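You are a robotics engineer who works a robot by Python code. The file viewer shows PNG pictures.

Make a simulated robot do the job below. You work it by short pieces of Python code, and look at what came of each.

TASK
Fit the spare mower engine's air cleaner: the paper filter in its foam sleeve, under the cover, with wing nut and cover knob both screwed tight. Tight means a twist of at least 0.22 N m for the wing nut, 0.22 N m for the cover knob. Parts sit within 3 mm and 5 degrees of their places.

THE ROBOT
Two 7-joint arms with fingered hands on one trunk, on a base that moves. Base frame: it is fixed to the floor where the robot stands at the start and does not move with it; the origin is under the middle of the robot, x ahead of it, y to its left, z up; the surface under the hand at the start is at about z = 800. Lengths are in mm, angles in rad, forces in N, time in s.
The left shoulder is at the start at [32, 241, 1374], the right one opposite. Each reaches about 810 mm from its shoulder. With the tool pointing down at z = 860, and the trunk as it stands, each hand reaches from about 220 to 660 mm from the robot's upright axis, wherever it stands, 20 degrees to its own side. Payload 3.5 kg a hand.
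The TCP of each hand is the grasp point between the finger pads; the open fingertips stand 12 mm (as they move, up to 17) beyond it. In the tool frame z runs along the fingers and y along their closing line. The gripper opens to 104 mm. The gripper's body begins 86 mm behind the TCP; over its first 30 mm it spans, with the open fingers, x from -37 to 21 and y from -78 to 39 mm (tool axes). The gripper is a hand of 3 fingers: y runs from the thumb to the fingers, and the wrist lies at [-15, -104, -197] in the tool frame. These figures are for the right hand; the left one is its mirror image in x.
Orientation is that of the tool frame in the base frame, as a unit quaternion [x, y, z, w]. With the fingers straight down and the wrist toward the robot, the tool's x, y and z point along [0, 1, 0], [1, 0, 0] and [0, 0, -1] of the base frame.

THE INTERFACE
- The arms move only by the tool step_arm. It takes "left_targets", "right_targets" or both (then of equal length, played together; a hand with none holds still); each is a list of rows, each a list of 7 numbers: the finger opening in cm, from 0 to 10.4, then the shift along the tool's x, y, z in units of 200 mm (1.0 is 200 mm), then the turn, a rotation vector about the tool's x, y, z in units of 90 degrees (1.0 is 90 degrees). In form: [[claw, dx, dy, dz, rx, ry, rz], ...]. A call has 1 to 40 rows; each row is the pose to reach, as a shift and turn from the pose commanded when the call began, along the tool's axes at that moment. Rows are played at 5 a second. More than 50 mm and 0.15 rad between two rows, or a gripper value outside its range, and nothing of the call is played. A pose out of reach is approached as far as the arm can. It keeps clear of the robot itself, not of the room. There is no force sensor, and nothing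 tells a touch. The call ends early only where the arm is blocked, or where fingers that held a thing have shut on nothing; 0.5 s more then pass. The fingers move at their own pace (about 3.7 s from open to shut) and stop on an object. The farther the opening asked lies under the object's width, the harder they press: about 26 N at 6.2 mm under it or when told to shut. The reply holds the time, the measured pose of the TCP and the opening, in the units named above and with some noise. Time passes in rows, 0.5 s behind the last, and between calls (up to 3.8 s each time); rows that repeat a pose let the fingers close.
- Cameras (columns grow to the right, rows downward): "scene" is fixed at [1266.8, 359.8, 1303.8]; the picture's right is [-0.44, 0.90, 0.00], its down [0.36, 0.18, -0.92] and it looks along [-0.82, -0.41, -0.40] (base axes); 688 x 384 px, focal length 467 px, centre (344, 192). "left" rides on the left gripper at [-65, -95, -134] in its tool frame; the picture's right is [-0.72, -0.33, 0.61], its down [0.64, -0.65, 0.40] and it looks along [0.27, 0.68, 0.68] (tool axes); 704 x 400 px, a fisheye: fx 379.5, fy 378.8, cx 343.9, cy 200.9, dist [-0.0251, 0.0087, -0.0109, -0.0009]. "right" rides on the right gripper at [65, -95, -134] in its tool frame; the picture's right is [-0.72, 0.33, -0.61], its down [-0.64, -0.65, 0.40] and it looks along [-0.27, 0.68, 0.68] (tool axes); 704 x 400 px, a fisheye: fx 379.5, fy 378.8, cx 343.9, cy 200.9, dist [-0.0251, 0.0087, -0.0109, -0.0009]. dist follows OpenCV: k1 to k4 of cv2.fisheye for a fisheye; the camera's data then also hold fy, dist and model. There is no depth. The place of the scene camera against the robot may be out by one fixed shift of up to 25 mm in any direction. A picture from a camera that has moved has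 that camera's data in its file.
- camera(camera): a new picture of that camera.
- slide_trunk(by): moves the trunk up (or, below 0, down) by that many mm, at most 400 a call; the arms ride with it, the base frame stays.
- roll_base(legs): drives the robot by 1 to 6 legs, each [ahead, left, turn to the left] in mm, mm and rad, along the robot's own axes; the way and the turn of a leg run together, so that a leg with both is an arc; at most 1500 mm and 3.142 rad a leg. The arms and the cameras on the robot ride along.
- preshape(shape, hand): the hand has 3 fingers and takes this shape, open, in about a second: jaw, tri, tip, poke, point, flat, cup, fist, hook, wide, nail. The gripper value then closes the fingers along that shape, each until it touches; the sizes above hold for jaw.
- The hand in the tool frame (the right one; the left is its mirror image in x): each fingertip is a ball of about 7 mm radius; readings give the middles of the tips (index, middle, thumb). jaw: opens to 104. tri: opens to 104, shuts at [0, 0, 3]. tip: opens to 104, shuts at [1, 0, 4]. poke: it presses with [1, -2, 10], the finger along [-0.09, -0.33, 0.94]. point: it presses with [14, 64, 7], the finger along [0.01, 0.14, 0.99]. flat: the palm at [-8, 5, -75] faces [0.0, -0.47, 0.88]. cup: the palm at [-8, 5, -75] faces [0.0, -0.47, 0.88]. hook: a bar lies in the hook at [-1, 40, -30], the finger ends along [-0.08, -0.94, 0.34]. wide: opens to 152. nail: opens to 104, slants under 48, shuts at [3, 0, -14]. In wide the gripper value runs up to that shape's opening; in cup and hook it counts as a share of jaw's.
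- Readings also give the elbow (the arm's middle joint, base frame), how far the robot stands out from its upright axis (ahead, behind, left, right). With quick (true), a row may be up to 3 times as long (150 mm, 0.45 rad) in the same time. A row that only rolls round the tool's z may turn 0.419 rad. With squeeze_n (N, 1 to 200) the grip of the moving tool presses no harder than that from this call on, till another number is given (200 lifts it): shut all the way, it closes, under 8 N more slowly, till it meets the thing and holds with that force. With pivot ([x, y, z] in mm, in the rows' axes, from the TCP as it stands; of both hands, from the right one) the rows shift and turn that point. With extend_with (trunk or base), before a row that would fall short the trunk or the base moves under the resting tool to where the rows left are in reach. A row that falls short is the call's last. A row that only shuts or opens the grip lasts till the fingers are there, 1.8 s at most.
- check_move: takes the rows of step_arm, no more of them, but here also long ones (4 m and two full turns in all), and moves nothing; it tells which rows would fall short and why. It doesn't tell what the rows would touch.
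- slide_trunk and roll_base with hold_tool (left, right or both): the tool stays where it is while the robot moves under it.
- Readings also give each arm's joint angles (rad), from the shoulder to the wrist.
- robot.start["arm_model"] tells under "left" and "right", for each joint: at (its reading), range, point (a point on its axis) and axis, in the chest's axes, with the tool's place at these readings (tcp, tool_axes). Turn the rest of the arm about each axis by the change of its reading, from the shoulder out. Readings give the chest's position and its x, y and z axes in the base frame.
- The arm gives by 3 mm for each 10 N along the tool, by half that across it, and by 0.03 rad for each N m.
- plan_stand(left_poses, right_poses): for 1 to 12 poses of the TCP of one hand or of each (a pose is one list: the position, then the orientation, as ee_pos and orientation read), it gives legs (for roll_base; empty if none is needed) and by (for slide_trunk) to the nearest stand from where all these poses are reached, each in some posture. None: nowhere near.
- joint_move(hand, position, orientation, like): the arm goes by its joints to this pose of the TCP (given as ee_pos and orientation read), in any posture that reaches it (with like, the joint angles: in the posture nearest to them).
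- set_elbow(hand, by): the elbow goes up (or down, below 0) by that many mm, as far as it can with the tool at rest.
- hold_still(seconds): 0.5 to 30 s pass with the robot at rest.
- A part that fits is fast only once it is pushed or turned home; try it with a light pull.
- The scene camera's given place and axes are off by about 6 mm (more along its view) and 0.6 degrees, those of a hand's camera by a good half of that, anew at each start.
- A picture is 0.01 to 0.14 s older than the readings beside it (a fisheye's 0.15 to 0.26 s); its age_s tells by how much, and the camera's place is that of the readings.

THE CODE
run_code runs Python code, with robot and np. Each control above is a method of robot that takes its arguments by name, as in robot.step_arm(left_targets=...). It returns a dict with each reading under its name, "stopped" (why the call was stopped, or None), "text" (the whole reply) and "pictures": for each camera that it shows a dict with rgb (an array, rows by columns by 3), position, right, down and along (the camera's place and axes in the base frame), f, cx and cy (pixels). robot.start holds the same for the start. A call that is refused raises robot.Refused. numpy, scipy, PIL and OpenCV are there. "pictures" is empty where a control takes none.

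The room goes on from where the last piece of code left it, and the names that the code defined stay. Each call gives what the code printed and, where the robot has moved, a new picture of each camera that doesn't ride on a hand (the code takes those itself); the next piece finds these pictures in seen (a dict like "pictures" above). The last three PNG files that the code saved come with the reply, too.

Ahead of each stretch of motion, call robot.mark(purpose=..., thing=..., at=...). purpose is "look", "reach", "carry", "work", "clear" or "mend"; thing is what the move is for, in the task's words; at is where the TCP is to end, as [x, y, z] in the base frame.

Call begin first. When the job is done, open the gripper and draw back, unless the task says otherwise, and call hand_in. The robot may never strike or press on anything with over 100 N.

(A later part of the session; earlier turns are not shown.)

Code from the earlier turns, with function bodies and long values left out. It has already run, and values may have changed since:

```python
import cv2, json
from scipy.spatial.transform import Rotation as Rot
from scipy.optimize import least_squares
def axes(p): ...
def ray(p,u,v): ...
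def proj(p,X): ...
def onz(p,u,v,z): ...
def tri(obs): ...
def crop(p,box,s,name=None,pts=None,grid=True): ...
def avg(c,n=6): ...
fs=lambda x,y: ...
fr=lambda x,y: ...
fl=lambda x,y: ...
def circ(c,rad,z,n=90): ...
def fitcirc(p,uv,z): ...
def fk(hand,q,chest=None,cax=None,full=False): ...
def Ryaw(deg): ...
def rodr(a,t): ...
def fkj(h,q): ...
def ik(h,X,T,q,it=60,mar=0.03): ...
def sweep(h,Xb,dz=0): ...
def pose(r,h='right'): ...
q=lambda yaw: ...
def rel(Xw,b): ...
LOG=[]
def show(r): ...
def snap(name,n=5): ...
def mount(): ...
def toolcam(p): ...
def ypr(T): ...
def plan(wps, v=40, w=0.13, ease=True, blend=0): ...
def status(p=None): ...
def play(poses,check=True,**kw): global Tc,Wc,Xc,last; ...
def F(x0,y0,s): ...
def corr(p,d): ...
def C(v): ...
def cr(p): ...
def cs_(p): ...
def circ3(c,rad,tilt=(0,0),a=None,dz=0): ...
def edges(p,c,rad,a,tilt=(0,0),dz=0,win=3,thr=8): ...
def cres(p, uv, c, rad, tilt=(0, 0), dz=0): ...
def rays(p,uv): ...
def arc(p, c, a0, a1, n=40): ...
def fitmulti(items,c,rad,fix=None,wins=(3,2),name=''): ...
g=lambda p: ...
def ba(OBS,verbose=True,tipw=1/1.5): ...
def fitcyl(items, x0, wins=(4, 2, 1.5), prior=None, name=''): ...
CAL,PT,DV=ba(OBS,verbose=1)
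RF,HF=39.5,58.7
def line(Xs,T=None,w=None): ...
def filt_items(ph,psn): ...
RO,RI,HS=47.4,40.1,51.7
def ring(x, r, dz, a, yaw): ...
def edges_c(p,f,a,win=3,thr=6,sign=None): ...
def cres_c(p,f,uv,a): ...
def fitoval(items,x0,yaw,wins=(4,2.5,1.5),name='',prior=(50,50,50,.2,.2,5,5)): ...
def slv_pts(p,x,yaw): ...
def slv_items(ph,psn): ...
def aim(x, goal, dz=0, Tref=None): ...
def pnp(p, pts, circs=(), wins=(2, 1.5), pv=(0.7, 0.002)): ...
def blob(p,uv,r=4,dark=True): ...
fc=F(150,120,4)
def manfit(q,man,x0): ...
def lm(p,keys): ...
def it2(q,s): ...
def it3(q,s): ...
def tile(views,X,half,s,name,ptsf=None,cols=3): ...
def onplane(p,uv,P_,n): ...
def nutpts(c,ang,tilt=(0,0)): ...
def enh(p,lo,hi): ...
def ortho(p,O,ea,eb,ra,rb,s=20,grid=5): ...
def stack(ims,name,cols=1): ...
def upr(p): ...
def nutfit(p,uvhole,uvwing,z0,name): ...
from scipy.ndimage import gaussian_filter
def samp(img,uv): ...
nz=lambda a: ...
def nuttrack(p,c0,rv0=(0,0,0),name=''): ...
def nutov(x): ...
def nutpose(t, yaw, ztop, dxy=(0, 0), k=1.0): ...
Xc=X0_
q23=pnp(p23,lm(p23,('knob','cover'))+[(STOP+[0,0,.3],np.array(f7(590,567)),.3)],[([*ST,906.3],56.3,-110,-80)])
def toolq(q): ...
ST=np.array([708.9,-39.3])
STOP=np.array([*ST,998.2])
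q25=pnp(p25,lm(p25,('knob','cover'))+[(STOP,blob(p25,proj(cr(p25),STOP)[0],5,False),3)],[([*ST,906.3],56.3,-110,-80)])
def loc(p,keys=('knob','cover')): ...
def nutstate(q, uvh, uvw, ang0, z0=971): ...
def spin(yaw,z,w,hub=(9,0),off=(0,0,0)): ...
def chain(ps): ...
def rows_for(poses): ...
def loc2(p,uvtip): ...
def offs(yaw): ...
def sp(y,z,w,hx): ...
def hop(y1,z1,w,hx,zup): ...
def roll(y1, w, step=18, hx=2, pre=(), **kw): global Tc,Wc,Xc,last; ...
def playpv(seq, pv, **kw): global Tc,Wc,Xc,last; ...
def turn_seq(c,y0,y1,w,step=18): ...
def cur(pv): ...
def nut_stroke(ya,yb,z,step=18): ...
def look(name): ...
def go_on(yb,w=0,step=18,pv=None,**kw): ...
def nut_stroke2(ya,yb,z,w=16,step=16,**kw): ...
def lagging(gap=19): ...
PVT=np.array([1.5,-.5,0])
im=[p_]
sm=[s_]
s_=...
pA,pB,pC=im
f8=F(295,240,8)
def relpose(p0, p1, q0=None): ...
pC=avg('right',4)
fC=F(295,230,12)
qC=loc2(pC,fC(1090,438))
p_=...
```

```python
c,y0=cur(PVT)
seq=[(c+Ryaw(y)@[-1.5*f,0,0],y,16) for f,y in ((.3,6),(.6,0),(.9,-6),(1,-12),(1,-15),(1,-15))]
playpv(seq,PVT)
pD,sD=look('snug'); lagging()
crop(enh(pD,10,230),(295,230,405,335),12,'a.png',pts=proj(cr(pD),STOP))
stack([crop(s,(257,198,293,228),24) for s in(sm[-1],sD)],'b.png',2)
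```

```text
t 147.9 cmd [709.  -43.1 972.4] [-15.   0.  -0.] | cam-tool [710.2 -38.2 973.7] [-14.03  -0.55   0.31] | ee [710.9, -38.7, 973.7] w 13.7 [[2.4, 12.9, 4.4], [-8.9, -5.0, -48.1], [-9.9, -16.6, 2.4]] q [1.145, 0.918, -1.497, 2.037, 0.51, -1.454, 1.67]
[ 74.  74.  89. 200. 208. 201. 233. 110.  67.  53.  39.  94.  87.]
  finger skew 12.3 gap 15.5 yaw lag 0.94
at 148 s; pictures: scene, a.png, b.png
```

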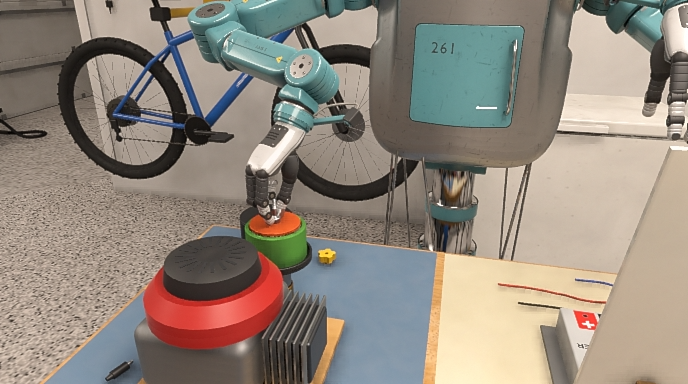

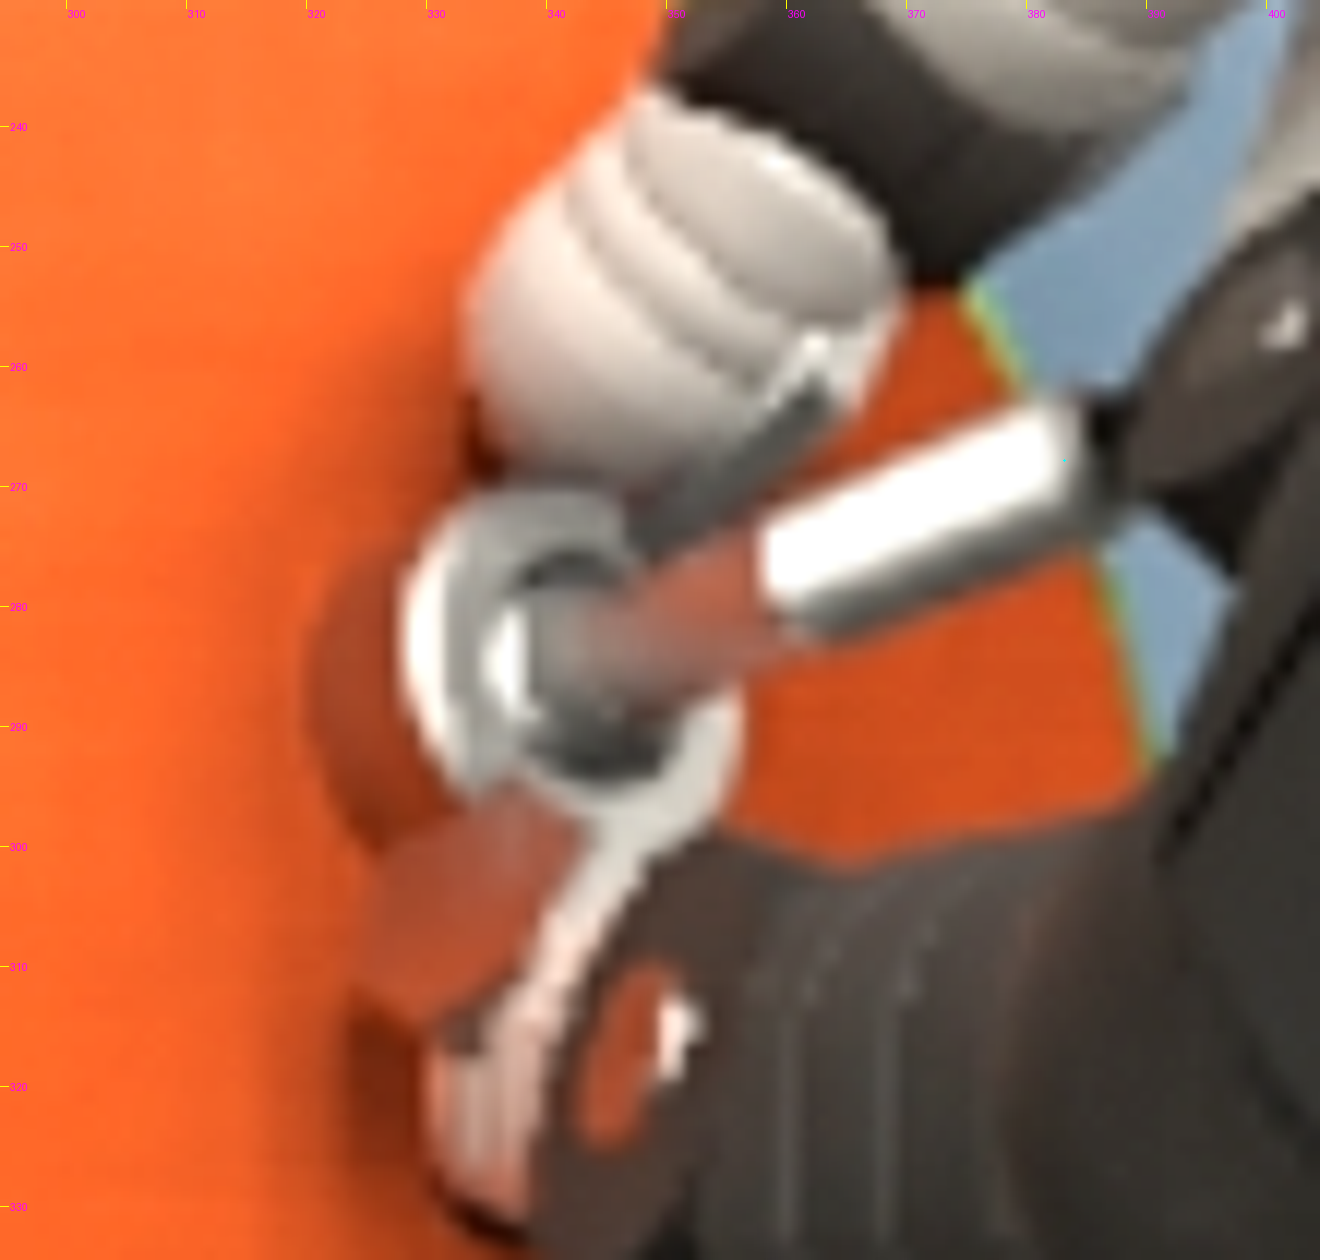

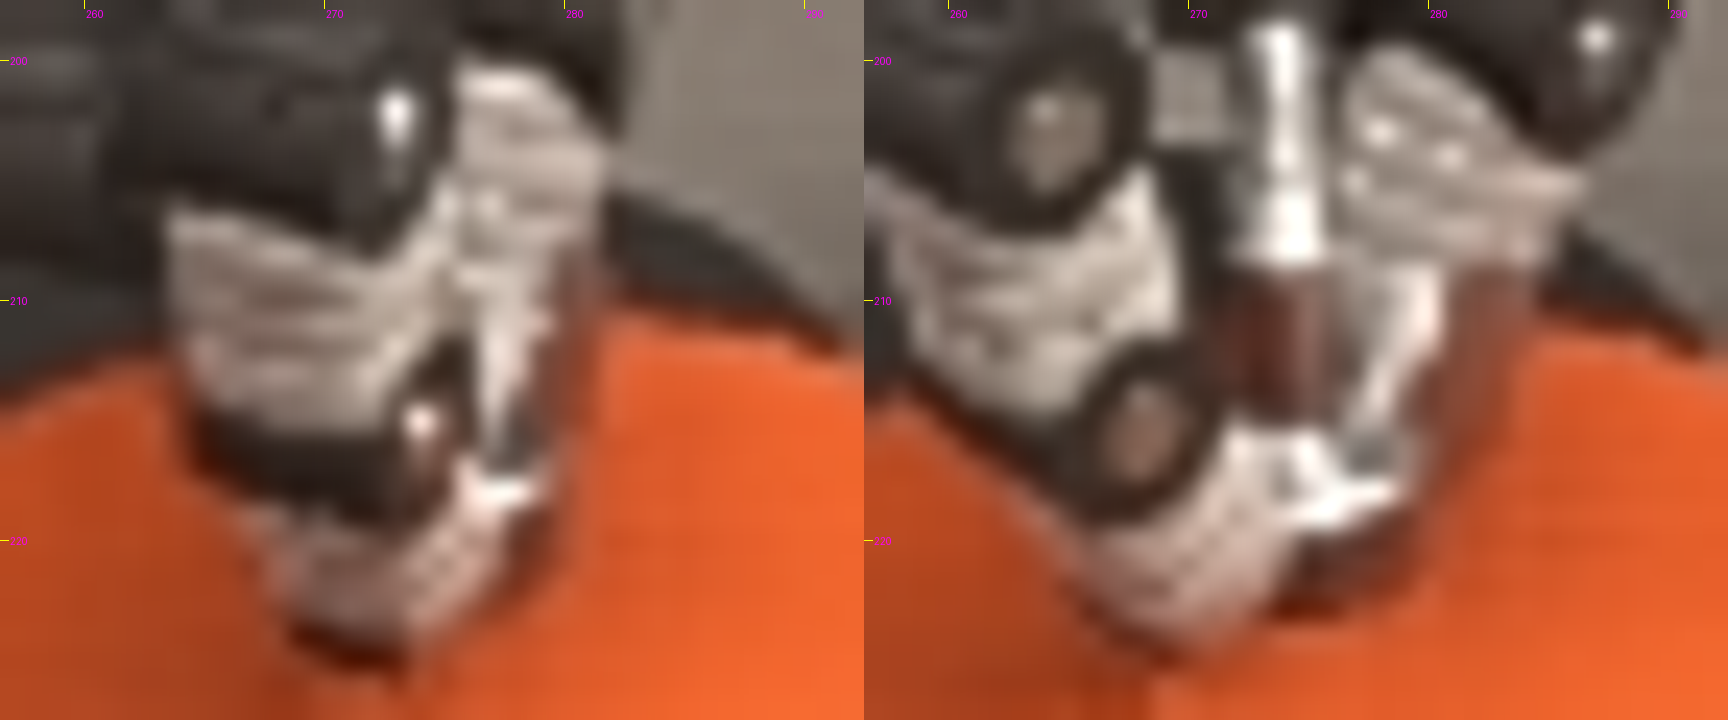

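```python
robot.mark(purpose='clear',thing='wing nut',at=[*ST,1020])
c,y0=cur(PVT); c0_=np.array([ST[0]+.4,ST[1]-.8,972.4])
seq=[((c+c0_)/2,-7,16),(c0_,1,16),(c0_+[0,0,1],9,24),(c0_+[0,0,6],17,24),(c0_+[0,0,18],25,30),(c0_+[0,0,34],33,40),(c0_+[0,0,46],41,50),(c0_+[0,0,48],44,50)]
playpv(seq,PVT)
p37=snap('nutdone',2); s37=avg('scene',3); status(p37)
crop(p37,(180,200,400,380),6,'a.png')
xc=fitmulti([(q23,90,270),(C('R0'),90,270),(C('S'),90,270),(C('L0'),90,270),(q25,90,270)],PT['cover'],51.2,name='cover top')
xcb=fitmulti([(q23,-70,70),(C('R0'),-70,70),(C('L0'),-70,70),(q25,-70,70)],[*xc[:2],801],51.2,name='cover bottom')
xch=fitmulti([(q23,0,360),(C('R6'),0,360),(q25,0,360)],xc[:3],3.8,name='hole',wins=(1.5,1.5))
robot.mark(purpose='reach',thing='cover',at=[xc[0]-1.5,xc[1],873.5])
ps=plan([([640,-100,1020],Ryaw(70),104),([xc[0]-1.5,xc[1],960],Ryaw(90),104),([xc[0]-1.5,xc[1],915],Ryaw(90),104)],v=36,blend=.7)
play(ps)
last=robot.preshape(shape='wide',hand='right'); Wc=152
p38=snap('overcover',2); s38=avg('scene',2); status(p38); print(last['right_elbow'])
p=cr(p38); crop(p,(130,140,450,400),4,'b.png',pts=np.vstack([proj(p,circ3(xc[:3],xc[3])),proj(p,circ3(xcb[:3],xcb[3])),proj(p,circ3(xch[:3],xch[3])[::6])]))
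p=cs_(s38); crop(p,(225,185,325,285),10,'c.png',pts=np.vstack([proj(p,circ3([*ST,959.5],RF)),proj(p,circ3([*ST,953.5],RO))]))
```

```text
t 149.9 cmd [ 710.7  -40.8 1020.4] [44.  0. -0.] | cam-tool [ 710.4  -40.5 1020.4] [43.88 -0.24  0.12] | ee [711.2, -41.7, 1021.5] w 48.3 [[-0.5, 32.1, 4.3], [-8.9, -5.0, -48.1], [-0.3, -31.8, 3.4]] q [1.403, 1.169, -1.63, 1.974, 1.148, -0.742, 0.38]
cover top [ 574.02 -158.76  884.86   51.27] [(40, 0.11), (40, 0.21), (39, 0.11), (40, 0.95), (40, 0.18)]
cover bottom [ 573.7  -158.83  799.93   51.43] [(39, 0.11), (40, 0.21), (40, 0.1), (39, 0.2)]
hole [ 574.06 -158.69  884.68    3.56] [(40, 0.1), (40, 0.29), (40, 0.3)]
t 153.5 cmd [ 572.5 -158.8  915. ] [90.  0. -0.] | cam-tool [ 572.6 -157.6  914.8] [ 9.004e+01  3.000e-02 -2.700e-01] | ee [572.8, -158.5, 914.2] w 150.3 [[6.2, 82.3, -12.7], [-11.8, 79.3, -10.9], [1.7, -83.4, -14.4]] q [1.11, 1.45, -1.724, 1.869, 2.084, -0.675, -1.431]
[399.7, -385.1, 1280.7]
at 154 s; pictures: scene, a.png, b.png, c.png
```

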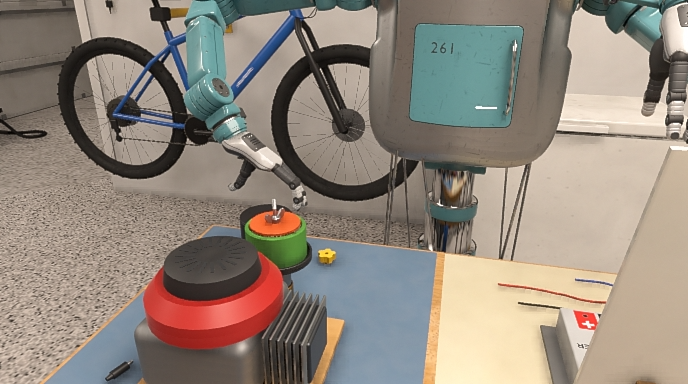

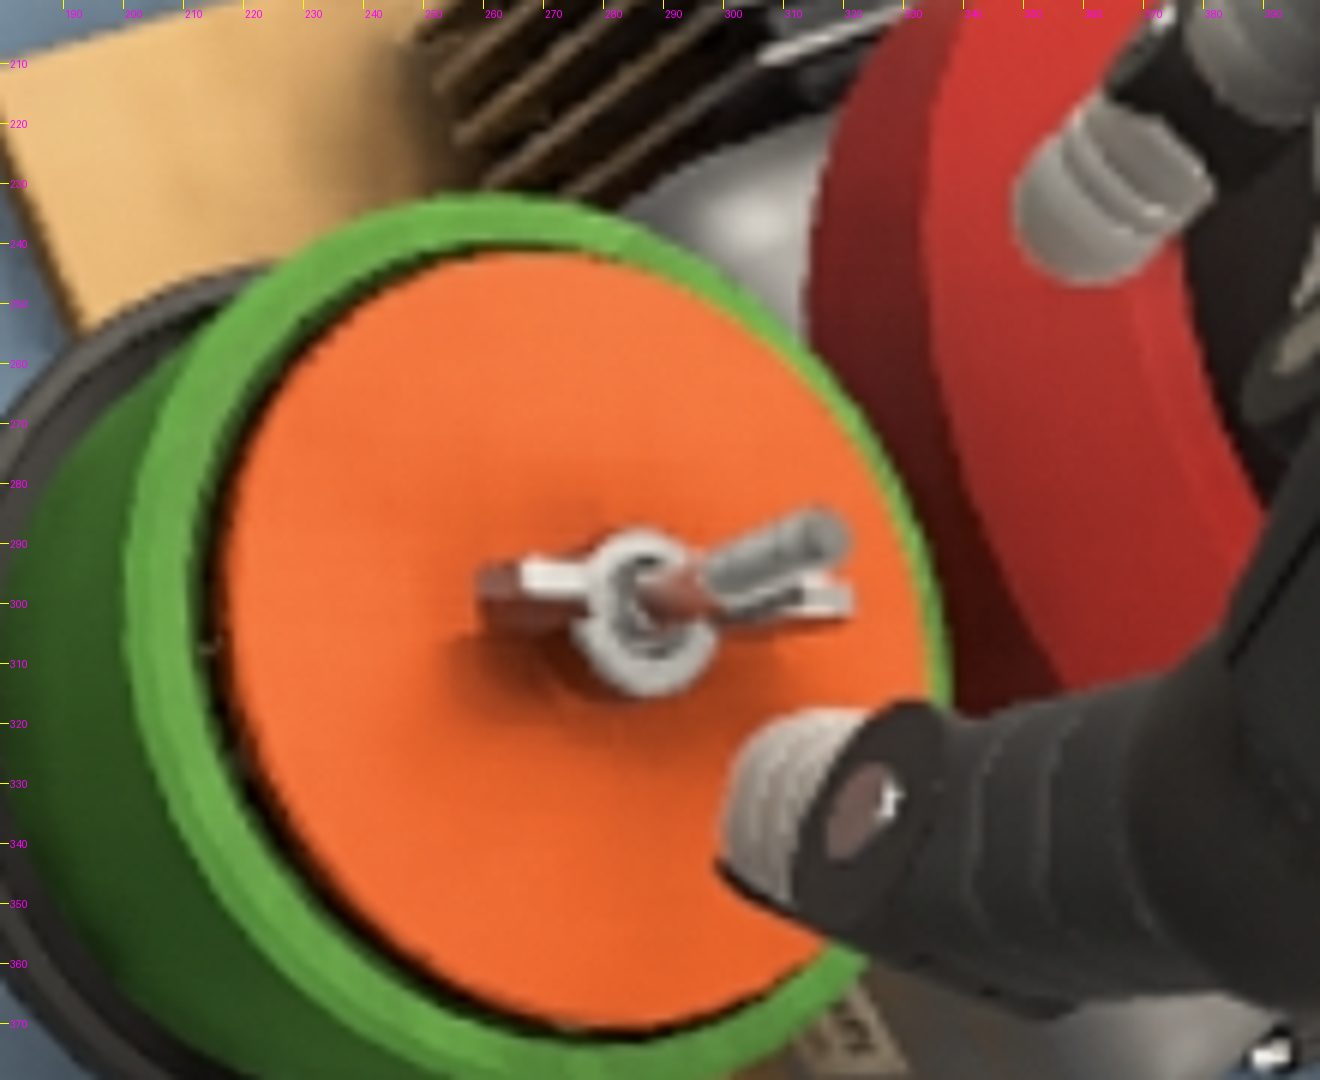

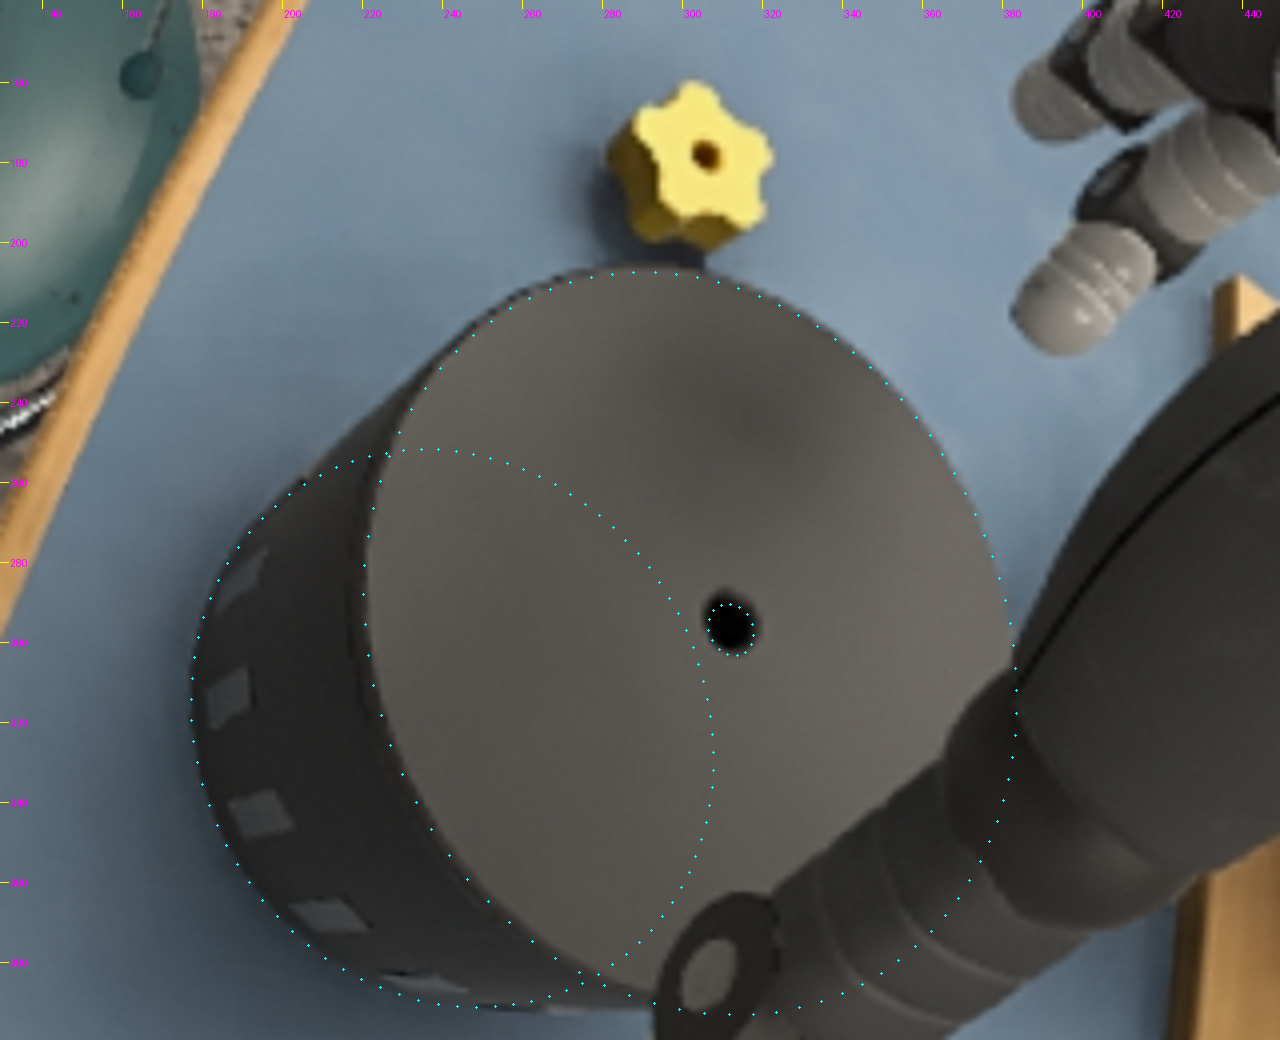

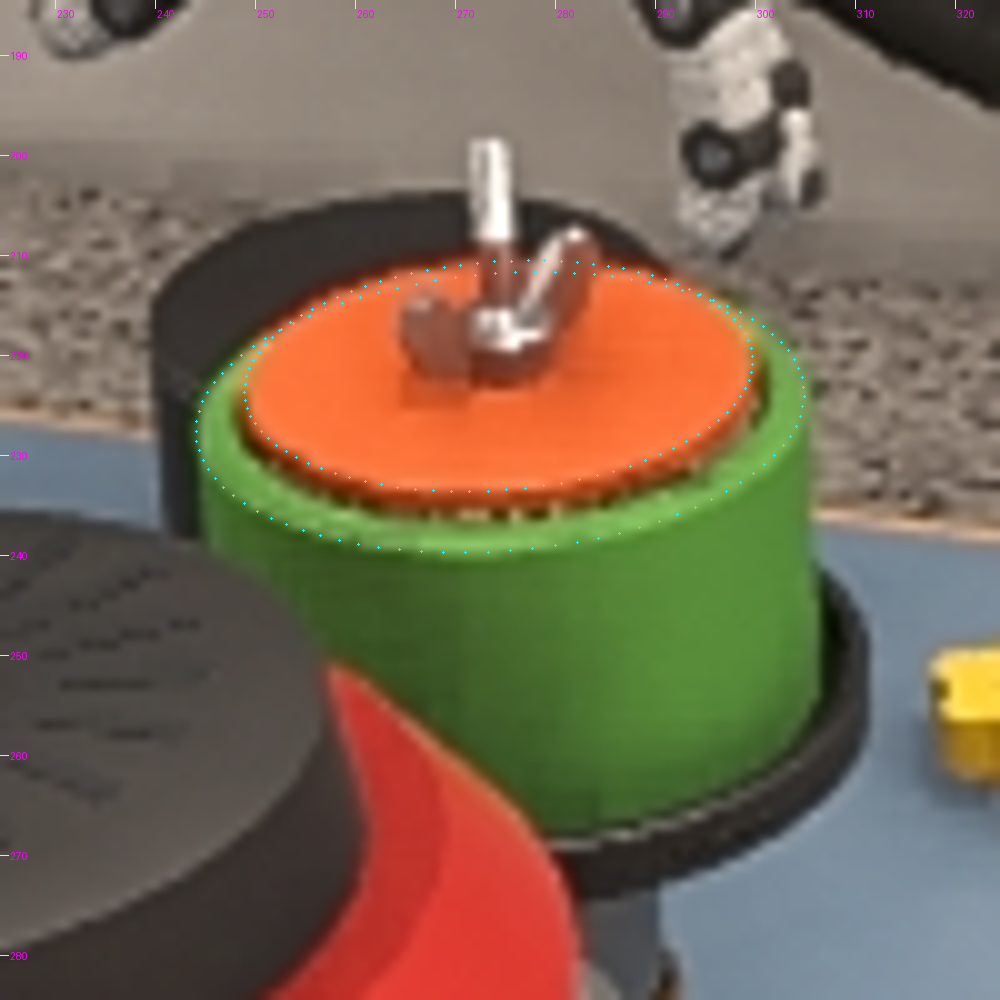

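```python
f6b=F(180,200,6); q37=loc2(p37,f6b(826,537)); nsF=nutstate(q37,f6b(647,613),[(1,f6b(825,598)),(-1,f6b(552,578))],-16,966.5)
tgt=np.array([xc[0]-1.6,xc[1]-2.0,874])
ps=[(tgt+[0,0,d],Ryaw(90),124) for d in (34,23,12,4,0)]+[(tgt,Ryaw(90),0)]*3
chk=ps+[(np.array(X,float),Ryaw(90),0) for X in ([575,-159,980],[620,-120,1095],[707,-41,1095],[707,-41,974])]
print(robot.check_move(right_targets=rows_for(chk))['text'])
play(ps,squeeze_n=15)
p39=snap('gripcover',3); s39=avg('scene',3); status(p39)
p=cr(p39); crop(p,(150,120,470,400),4,'a.png',pts=np.vstack([proj(p,circ3(xc[:3],xc[3])),proj(p,circ3(xcb[:3],xcb[3])),proj(p,circ3(xch[:3],xch[3])[::6])]))
p=cs_(s39); crop(p,(215,160,315,260),10,'b.png',pts=proj(p,circ3(xc[:3],xc[3])))
```

```text
pnp [-0.15  0.21 -0.29] [-0.03 -0.03 -0.03] [[-0.0, -0.1]] [-0.09]
nut [708.9 -39.3 967.1] dir,pitch [-14.   -0.9] [ 0.5  0.2  0.   0.3  0.1 -0.1 -0.1 -0.8 -0.8]
every row is in reach
right fingertips at the last pose, as now bent (base frame): [[701.0, 41.0, 987.0], [718.0, 38.0, 986.0], [705.0, -124.0, 988.0]]
t 157.1 cmd [ 572.4 -160.8  874. ] [90.  0. -0.] | cam-tool [ 572.1 -159.2  877.6] [9.006e+01 7.000e-02 3.900e-01] | ee [571.2, -159.7, 877.5] w 98.2 [[5.4, 59.6, 1.7], [-10.9, 56.2, 4.2], [0.6, -56.9, 1.9]] q [1.018, 1.374, -1.728, 1.761, 2.175, -0.616, -1.569]
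at 157 s; pictures: scene, a.png, b.png
```

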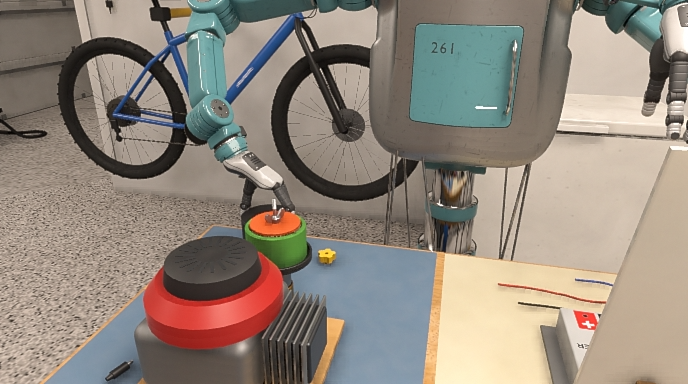

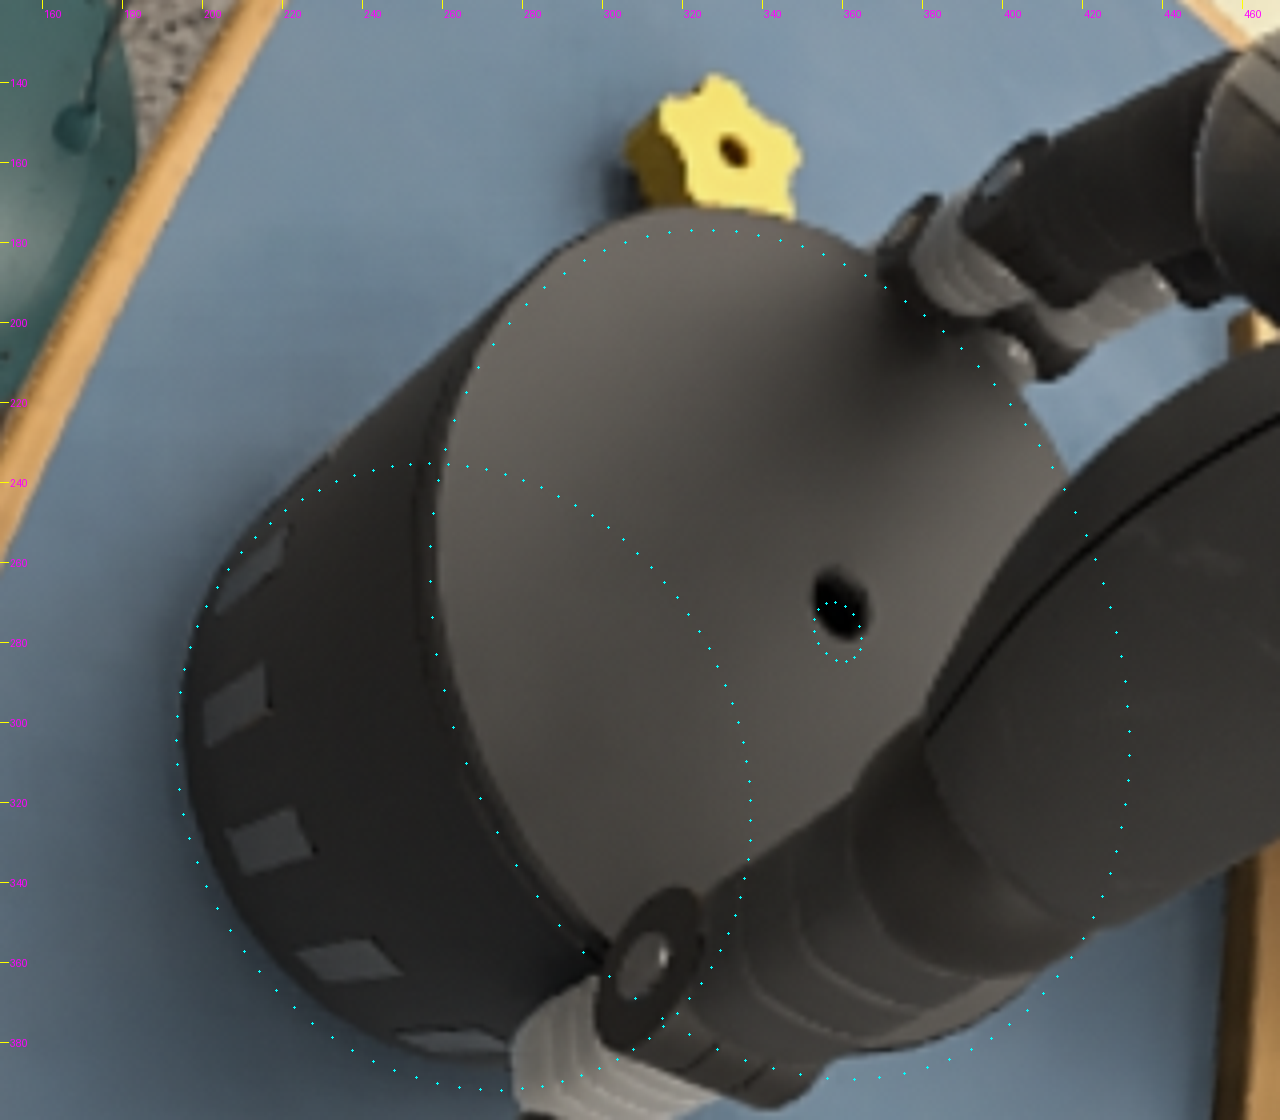

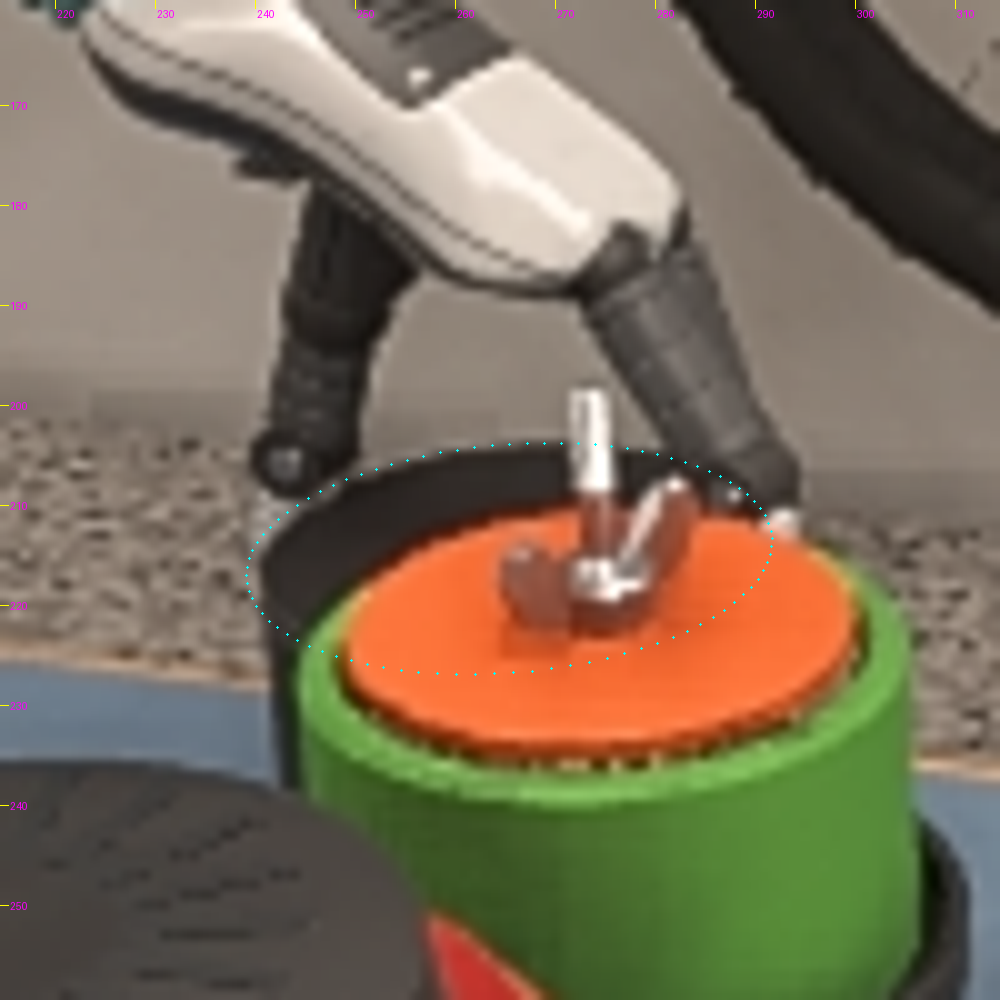

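```python
robot.mark(purpose='carry',thing='cover',at=[707,-42,976])
b=Xc.copy(); play(line([b+[0,0,d] for d in (3,6,10,15,18,18)]))
p40=snap('coverup',3); s40=avg('scene',3); status(p40)
RC,HC=51.3,84.5
def cov_items(q): return [(q,RC,0,165,275),(q,RC,-HC,-68,22),(q,4.0,0,0,360),(q,RC,0,68,95)]
def cov_pts(p,x): return np.vstack([proj(p,circ3(x[:3],RC,x[3:5])),proj(p,circ3(x[:3],RC,x[3:5],dz=-HC)),proj(p,circ3(x[:3],4,x[3:5])[::6])])
x38=fitcyl(cov_items(cr(p38)),[*xc[:3],0,0],name='free',wins=(2,1.5))
x39=fitcyl(cov_items(cr(p39)),[*onz(cr(p39),*blob(p39,(360,270),10),885),0,0],name='gripped',wins=(3,2,1.5))
x40=fitcyl(cov_items(cr(p40)),[*onz(cr(p40),*blob(p40,(358,271),12),899),0,0],name='up',wins=(4,3,2,1.5))
for p_,x_ in ((p39,x39),(p40,x40)): X,T=toolcam(p_); print(T.T@(x_[:3]-X))
p=cr(p40); crop(p,(150,120,470,400),4,'a.png',pts=cov_pts(p,x40))
p=cs_(s40); crop(p,(215,160,315,260),10,'b.png',pts=cov_pts(p,x40))
```

```text
t 158.3 cmd [ 572.4 -160.8  892. ] [90.  0. -0.] | cam-tool [ 572.9 -159.8  892.2] [ 8.996e+01  3.000e-02 -8.000e-02] | ee [571.7, -159.7, 891.6] w 97.8 [[6.2, 59.4, 3.0], [-11.8, 56.2, 4.0], [0.3, -57.9, 1.7]] q [1.045, 1.407, -1.717, 1.806, 2.128, -0.639, -1.506]
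free [ 573.27 -158.32  885.36] tilt [-0.17  0.29] [(30, 0.0, 0.11), (26, 0.01, 0.1), (28, -0.13, 0.3), (1, -0.34, 0.34)]
gripped [ 572.49 -156.55  885.9 ] tilt [0.42 0.35] [(23, 0.1, 0.2), (26, -0.0, 0.1), (28, -0.1, 0.25), (10, 0.01, 0.11)]
up [ 573.14 -157.59  900.14] tilt [-1.49 -4.44] [(21, 0.08, 0.36), (24, -0.04, 0.16), (28, -0.2, 0.34), (10, -0.14, 0.15)]
[-0.40285133  2.66019736 -8.24630818]
[-0.18812927  2.1816782  -7.95018303]
at 158 s; pictures: scene, a.png, b.png
```

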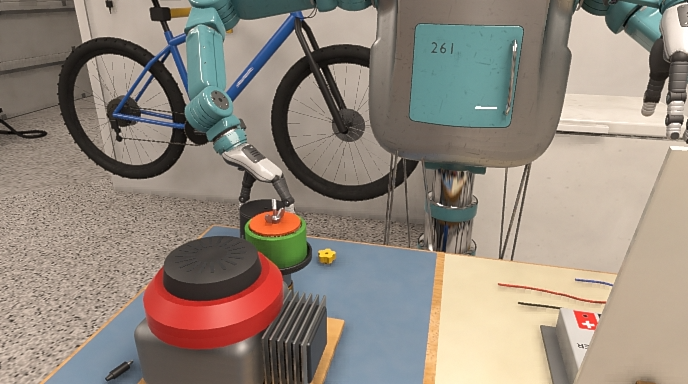

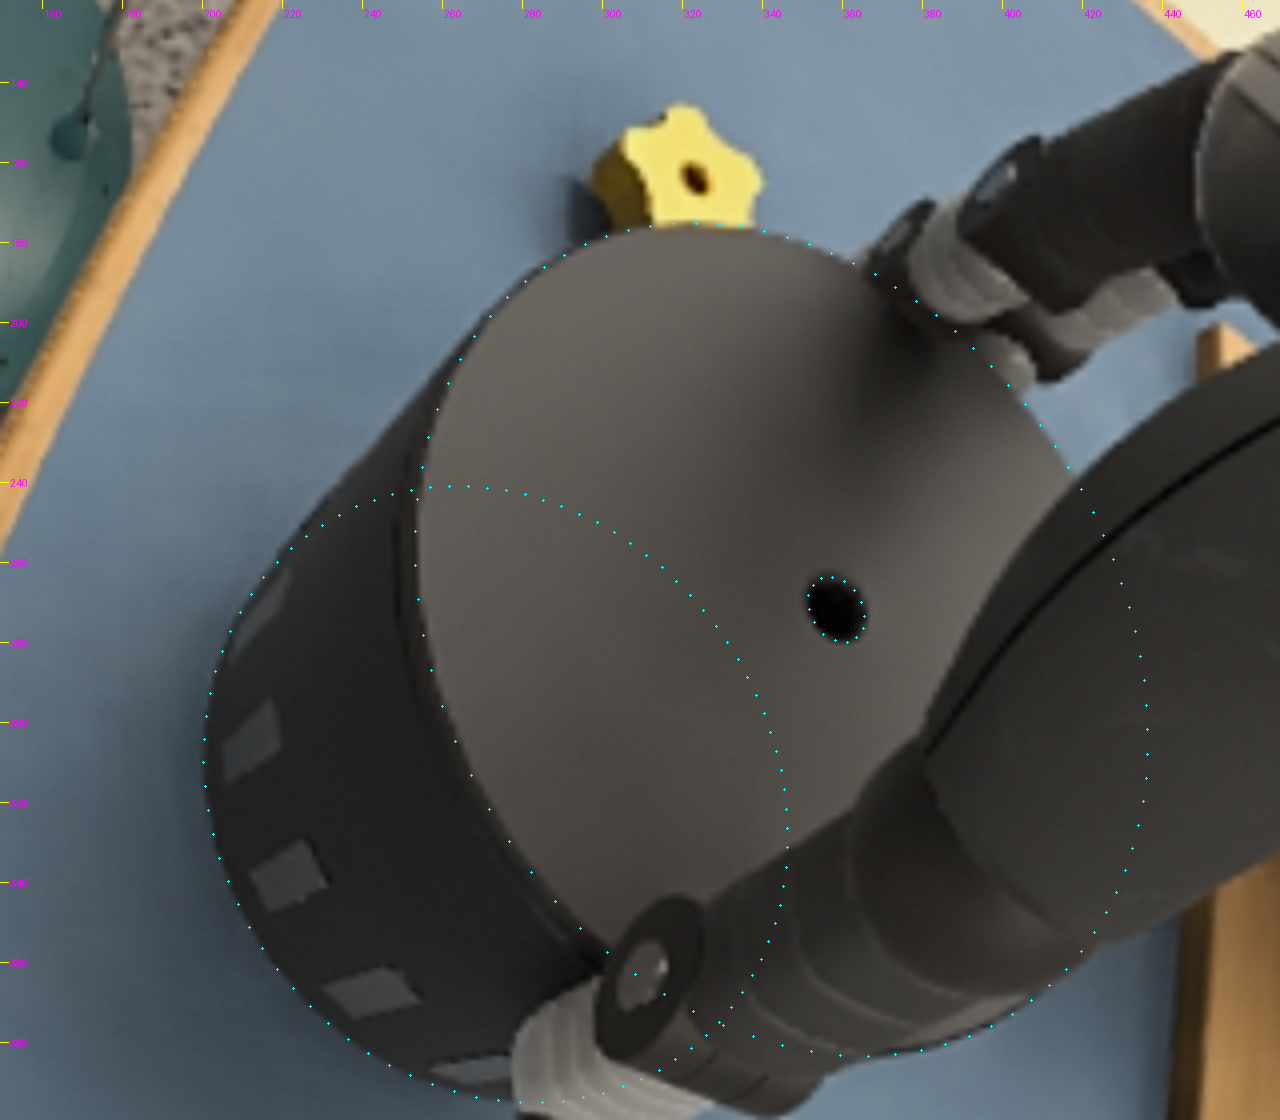

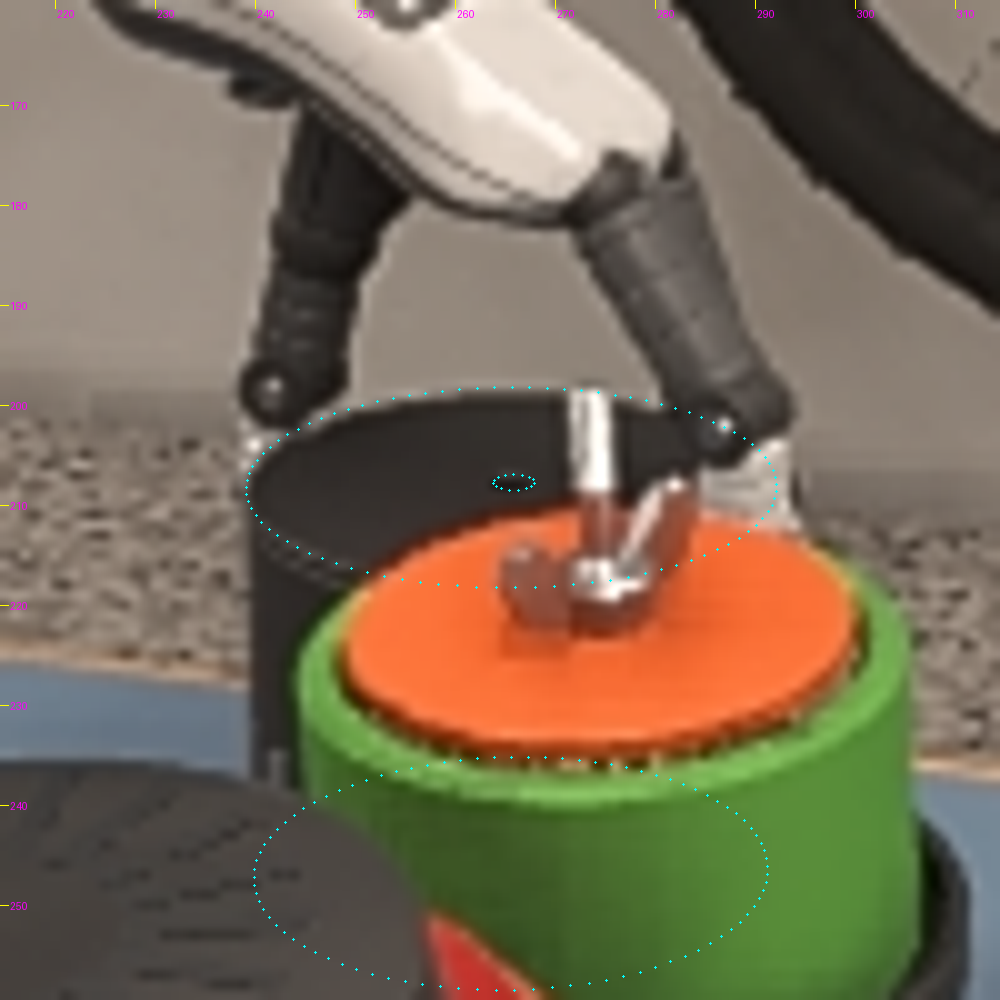

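```python
Xg,Tg=aim(x40,[*ST,972],-HC); print(Xg,ypr(Tg))
ps=plan([([575,-158,985],Tg,0),([625,-115,1092],Tg,0),(Xg+[0,0,44],Tg,0),(Xg,Tg,0)],v=26,blend=0.8)
ps+=ps[-1:]
print(np.array([p[0] for p in ps]).round())
play(ps)
p41=snap('coverhover',3); s41=avg('scene',4); status(p41)
p=cr(p41); crop(p,(150,120,470,400),4,'a.png',pts=np.vstack([cov_pts(p,np.r_[ST,972+HC,0,0]),proj(p,circ3([*ST,906.3],56.3))]))
p=cs_(s41); crop(p,(215,120,335,285),7,'b.png',pts=cov_pts(p,np.r_[ST,972+HC,0,0]))
```

```text
[ 707.5495366   -42.25753917 1048.35972821] [89.94  4.44  1.5 ]
[[ 573. -160.  904.]
 [ 573. -160.  929.]
 [ 574. -159.  954.]
 [ 576. -157.  979.]
 [ 583. -151. 1002.]
 [ 593. -143. 1023.]
 [ 603. -134. 1044.]
 [ 613. -126. 1066.]
 [ 624. -116. 1084.]
 [ 639. -102. 1092.]
 [ 658.  -86. 1092.]
 [ 677.  -69. 1092.]
 [ 695.  -53. 1092.]
 [ 706.  -44. 1081.]
 [ 708.  -42. 1058.]
 [ 708.  -42. 1048.]
 [ 708.  -42. 1048.]]
t 161.9 cmd [ 707.5  -42.3 1048.4] [89.94  4.44  1.5 ] | cam-tool [ 707.   -40.7 1048.7] [90.03  4.34  1.37] | ee [706.5, -41.7, 1050.0] w 96.4 [[4.9, 56.8, 3.3], [-10.5, 55.9, 3.8], [0.3, -57.9, 1.7]] q [1.44, 1.028, -1.538, 1.555, 2.08, -1.086, -1.009]
at 162 s; pictures: scene, a.png, b.png
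```

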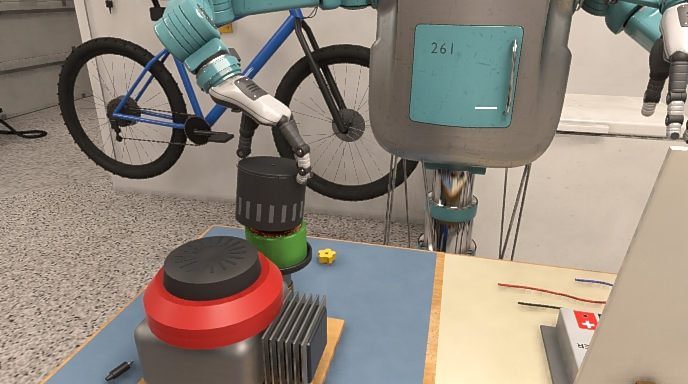

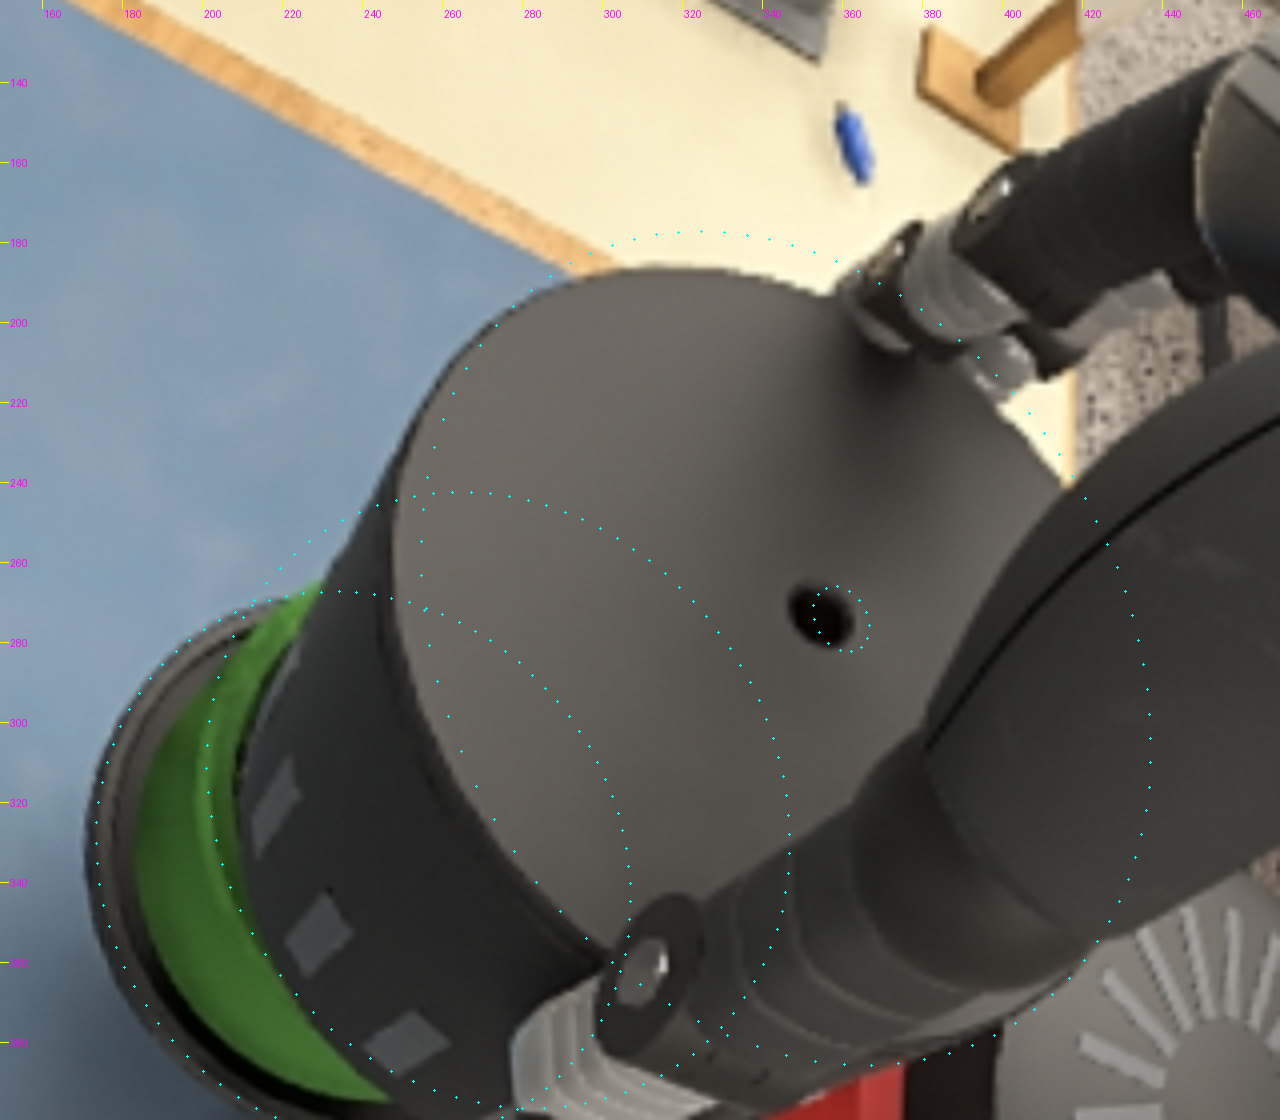

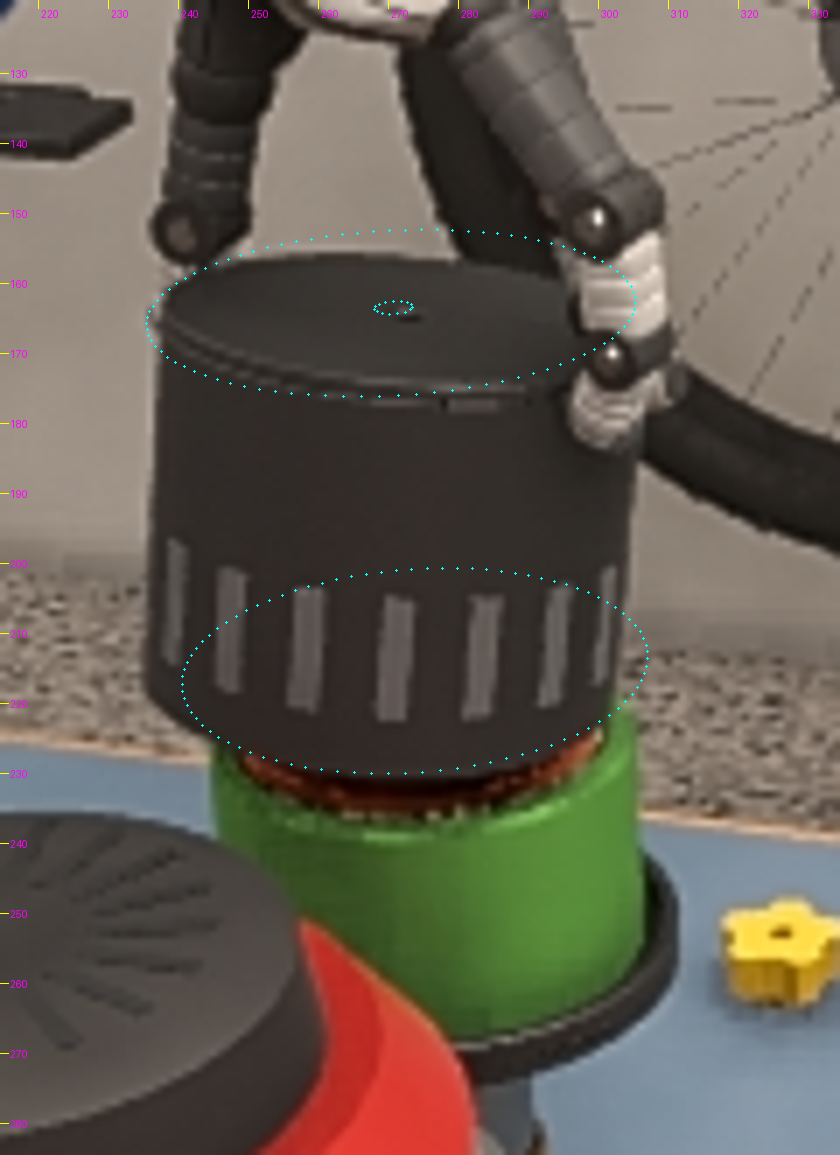

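```python
def lmk(p): return lm(p,('knob',))
q41=pnp(p41,lmk(p41),[([*ST,906.3],56.3,-110,-85)])
f7s=F(215,120,7); ps41=cs_(s41)
manh=[(RC,0,[(680,267),(580,281),(780,281),(830,296),(1000,412),(1060,482)]),(RC,-HC,[(243,765),(240,850),(265,945),(320,1035),(385,1098)])]
mans=[(RC,0,[(350,253),(250,261),(440,258),(190,279)]),(RC,-HC,[(148,695),(200,740),(300,771),(400,780),(500,772),(590,735)])]
hole=blob(p41,fc(821,615),12)
def res(y):
    return np.concatenate([cres(q41,np.array([fc(*k) for k in uv]),y[:3],r,y[3:5],dz) for r,dz,uv in manh]+[cres(ps41,np.array([f7s(*k) for k in uv]),y[:3],r,y[3:5],dz) for r,dz,uv in mans]+[proj(q41,y[:3])[0]-hole,proj(ps41,y[:3])[0]-f7s(402,317)])
s=least_squares(res,[707,-38,1055,-.07,-.07],x_scale=[1,1,1,.02,.02]); print(s.x[:3],np.degrees(s.x[3:]),s.fun.round(1))
def cov_items2(q,s_): return cov_items(q)[:3]+[(s_,RC,0,170,260),(s_,RC,-HC,-88,-55)]
x41=fitcyl(cov_items2(q41,ps41),s.x,name='hover',wins=(2,1.5))
X,T=toolq(q41); print('in tool',T.T@(x41[:3]-X)); Rm=Rot.from_rotvec([*x41[3:],0]).as_matrix()
print('tips in cover frame',((np.array(last['right_fingertips'])@T.T+X-x41[:3])@Rm).round(1))
X,T=toolcam(p40); Rm=Rot.from_rotvec([*x40[3:],0]).as_matrix(); print(((np.array(LOG[-2][1]['right_fingertips'])@T.T+X-x40[:3])@Rm).round(1))
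p42=avg('right',1); print('changed since',blob(p42,hole,12)-hole,np.abs(gaussian_filter(g(p42)-g(p41),1)).max())
crop(q41,(150,120,470,400),4,'a.png',pts=cov_pts(q41,x41)); crop(ps41,(215,120,335,285),7,'b.png',pts=cov_pts(ps41,x41))
```

```text
pnp [ 0.06 -0.03  0.15] [0.01 0.01 0.08] [[-0.1, -0.6]] [-0.11]
[ 707.75903676  -38.73888546 1053.63715882] [-3.35862969 -7.46482172] [ 0.4  0.5  0.  -0.5  0.2  0.4 -0.1  0.2  0.3  0.1 -0.5 -0.3  0.1 -0.4
  0.7  1.   0.5  0.2  0.1 -0.   0.   0.1  0.2 -0.3  0.3]
hover [ 707.79  -38.59 1053.74] tilt [-3.38 -7.27] [(24, 0.12, 0.37), (23, 0.14, 0.24), (28, -0.08, 0.54), (24, -0.11, 0.31), (12, 0.76, 0.76)]
in tool [-0.35954939  2.26942305 -4.87884597]
tips in cover frame [[ -6.4  55.   -2.4]
 [  8.6  54.3  -6.1]
 [ -2.4 -59.4 -11.3]]
[[ -7.1  57.5  -9. ]
 [ 10.7  54.3 -11.5]
 [ -1.3 -59.8 -11.1]]
changed since [0.01767397 0.00128248] 8.57675
at 162 s; pictures: a.png, b.png
```

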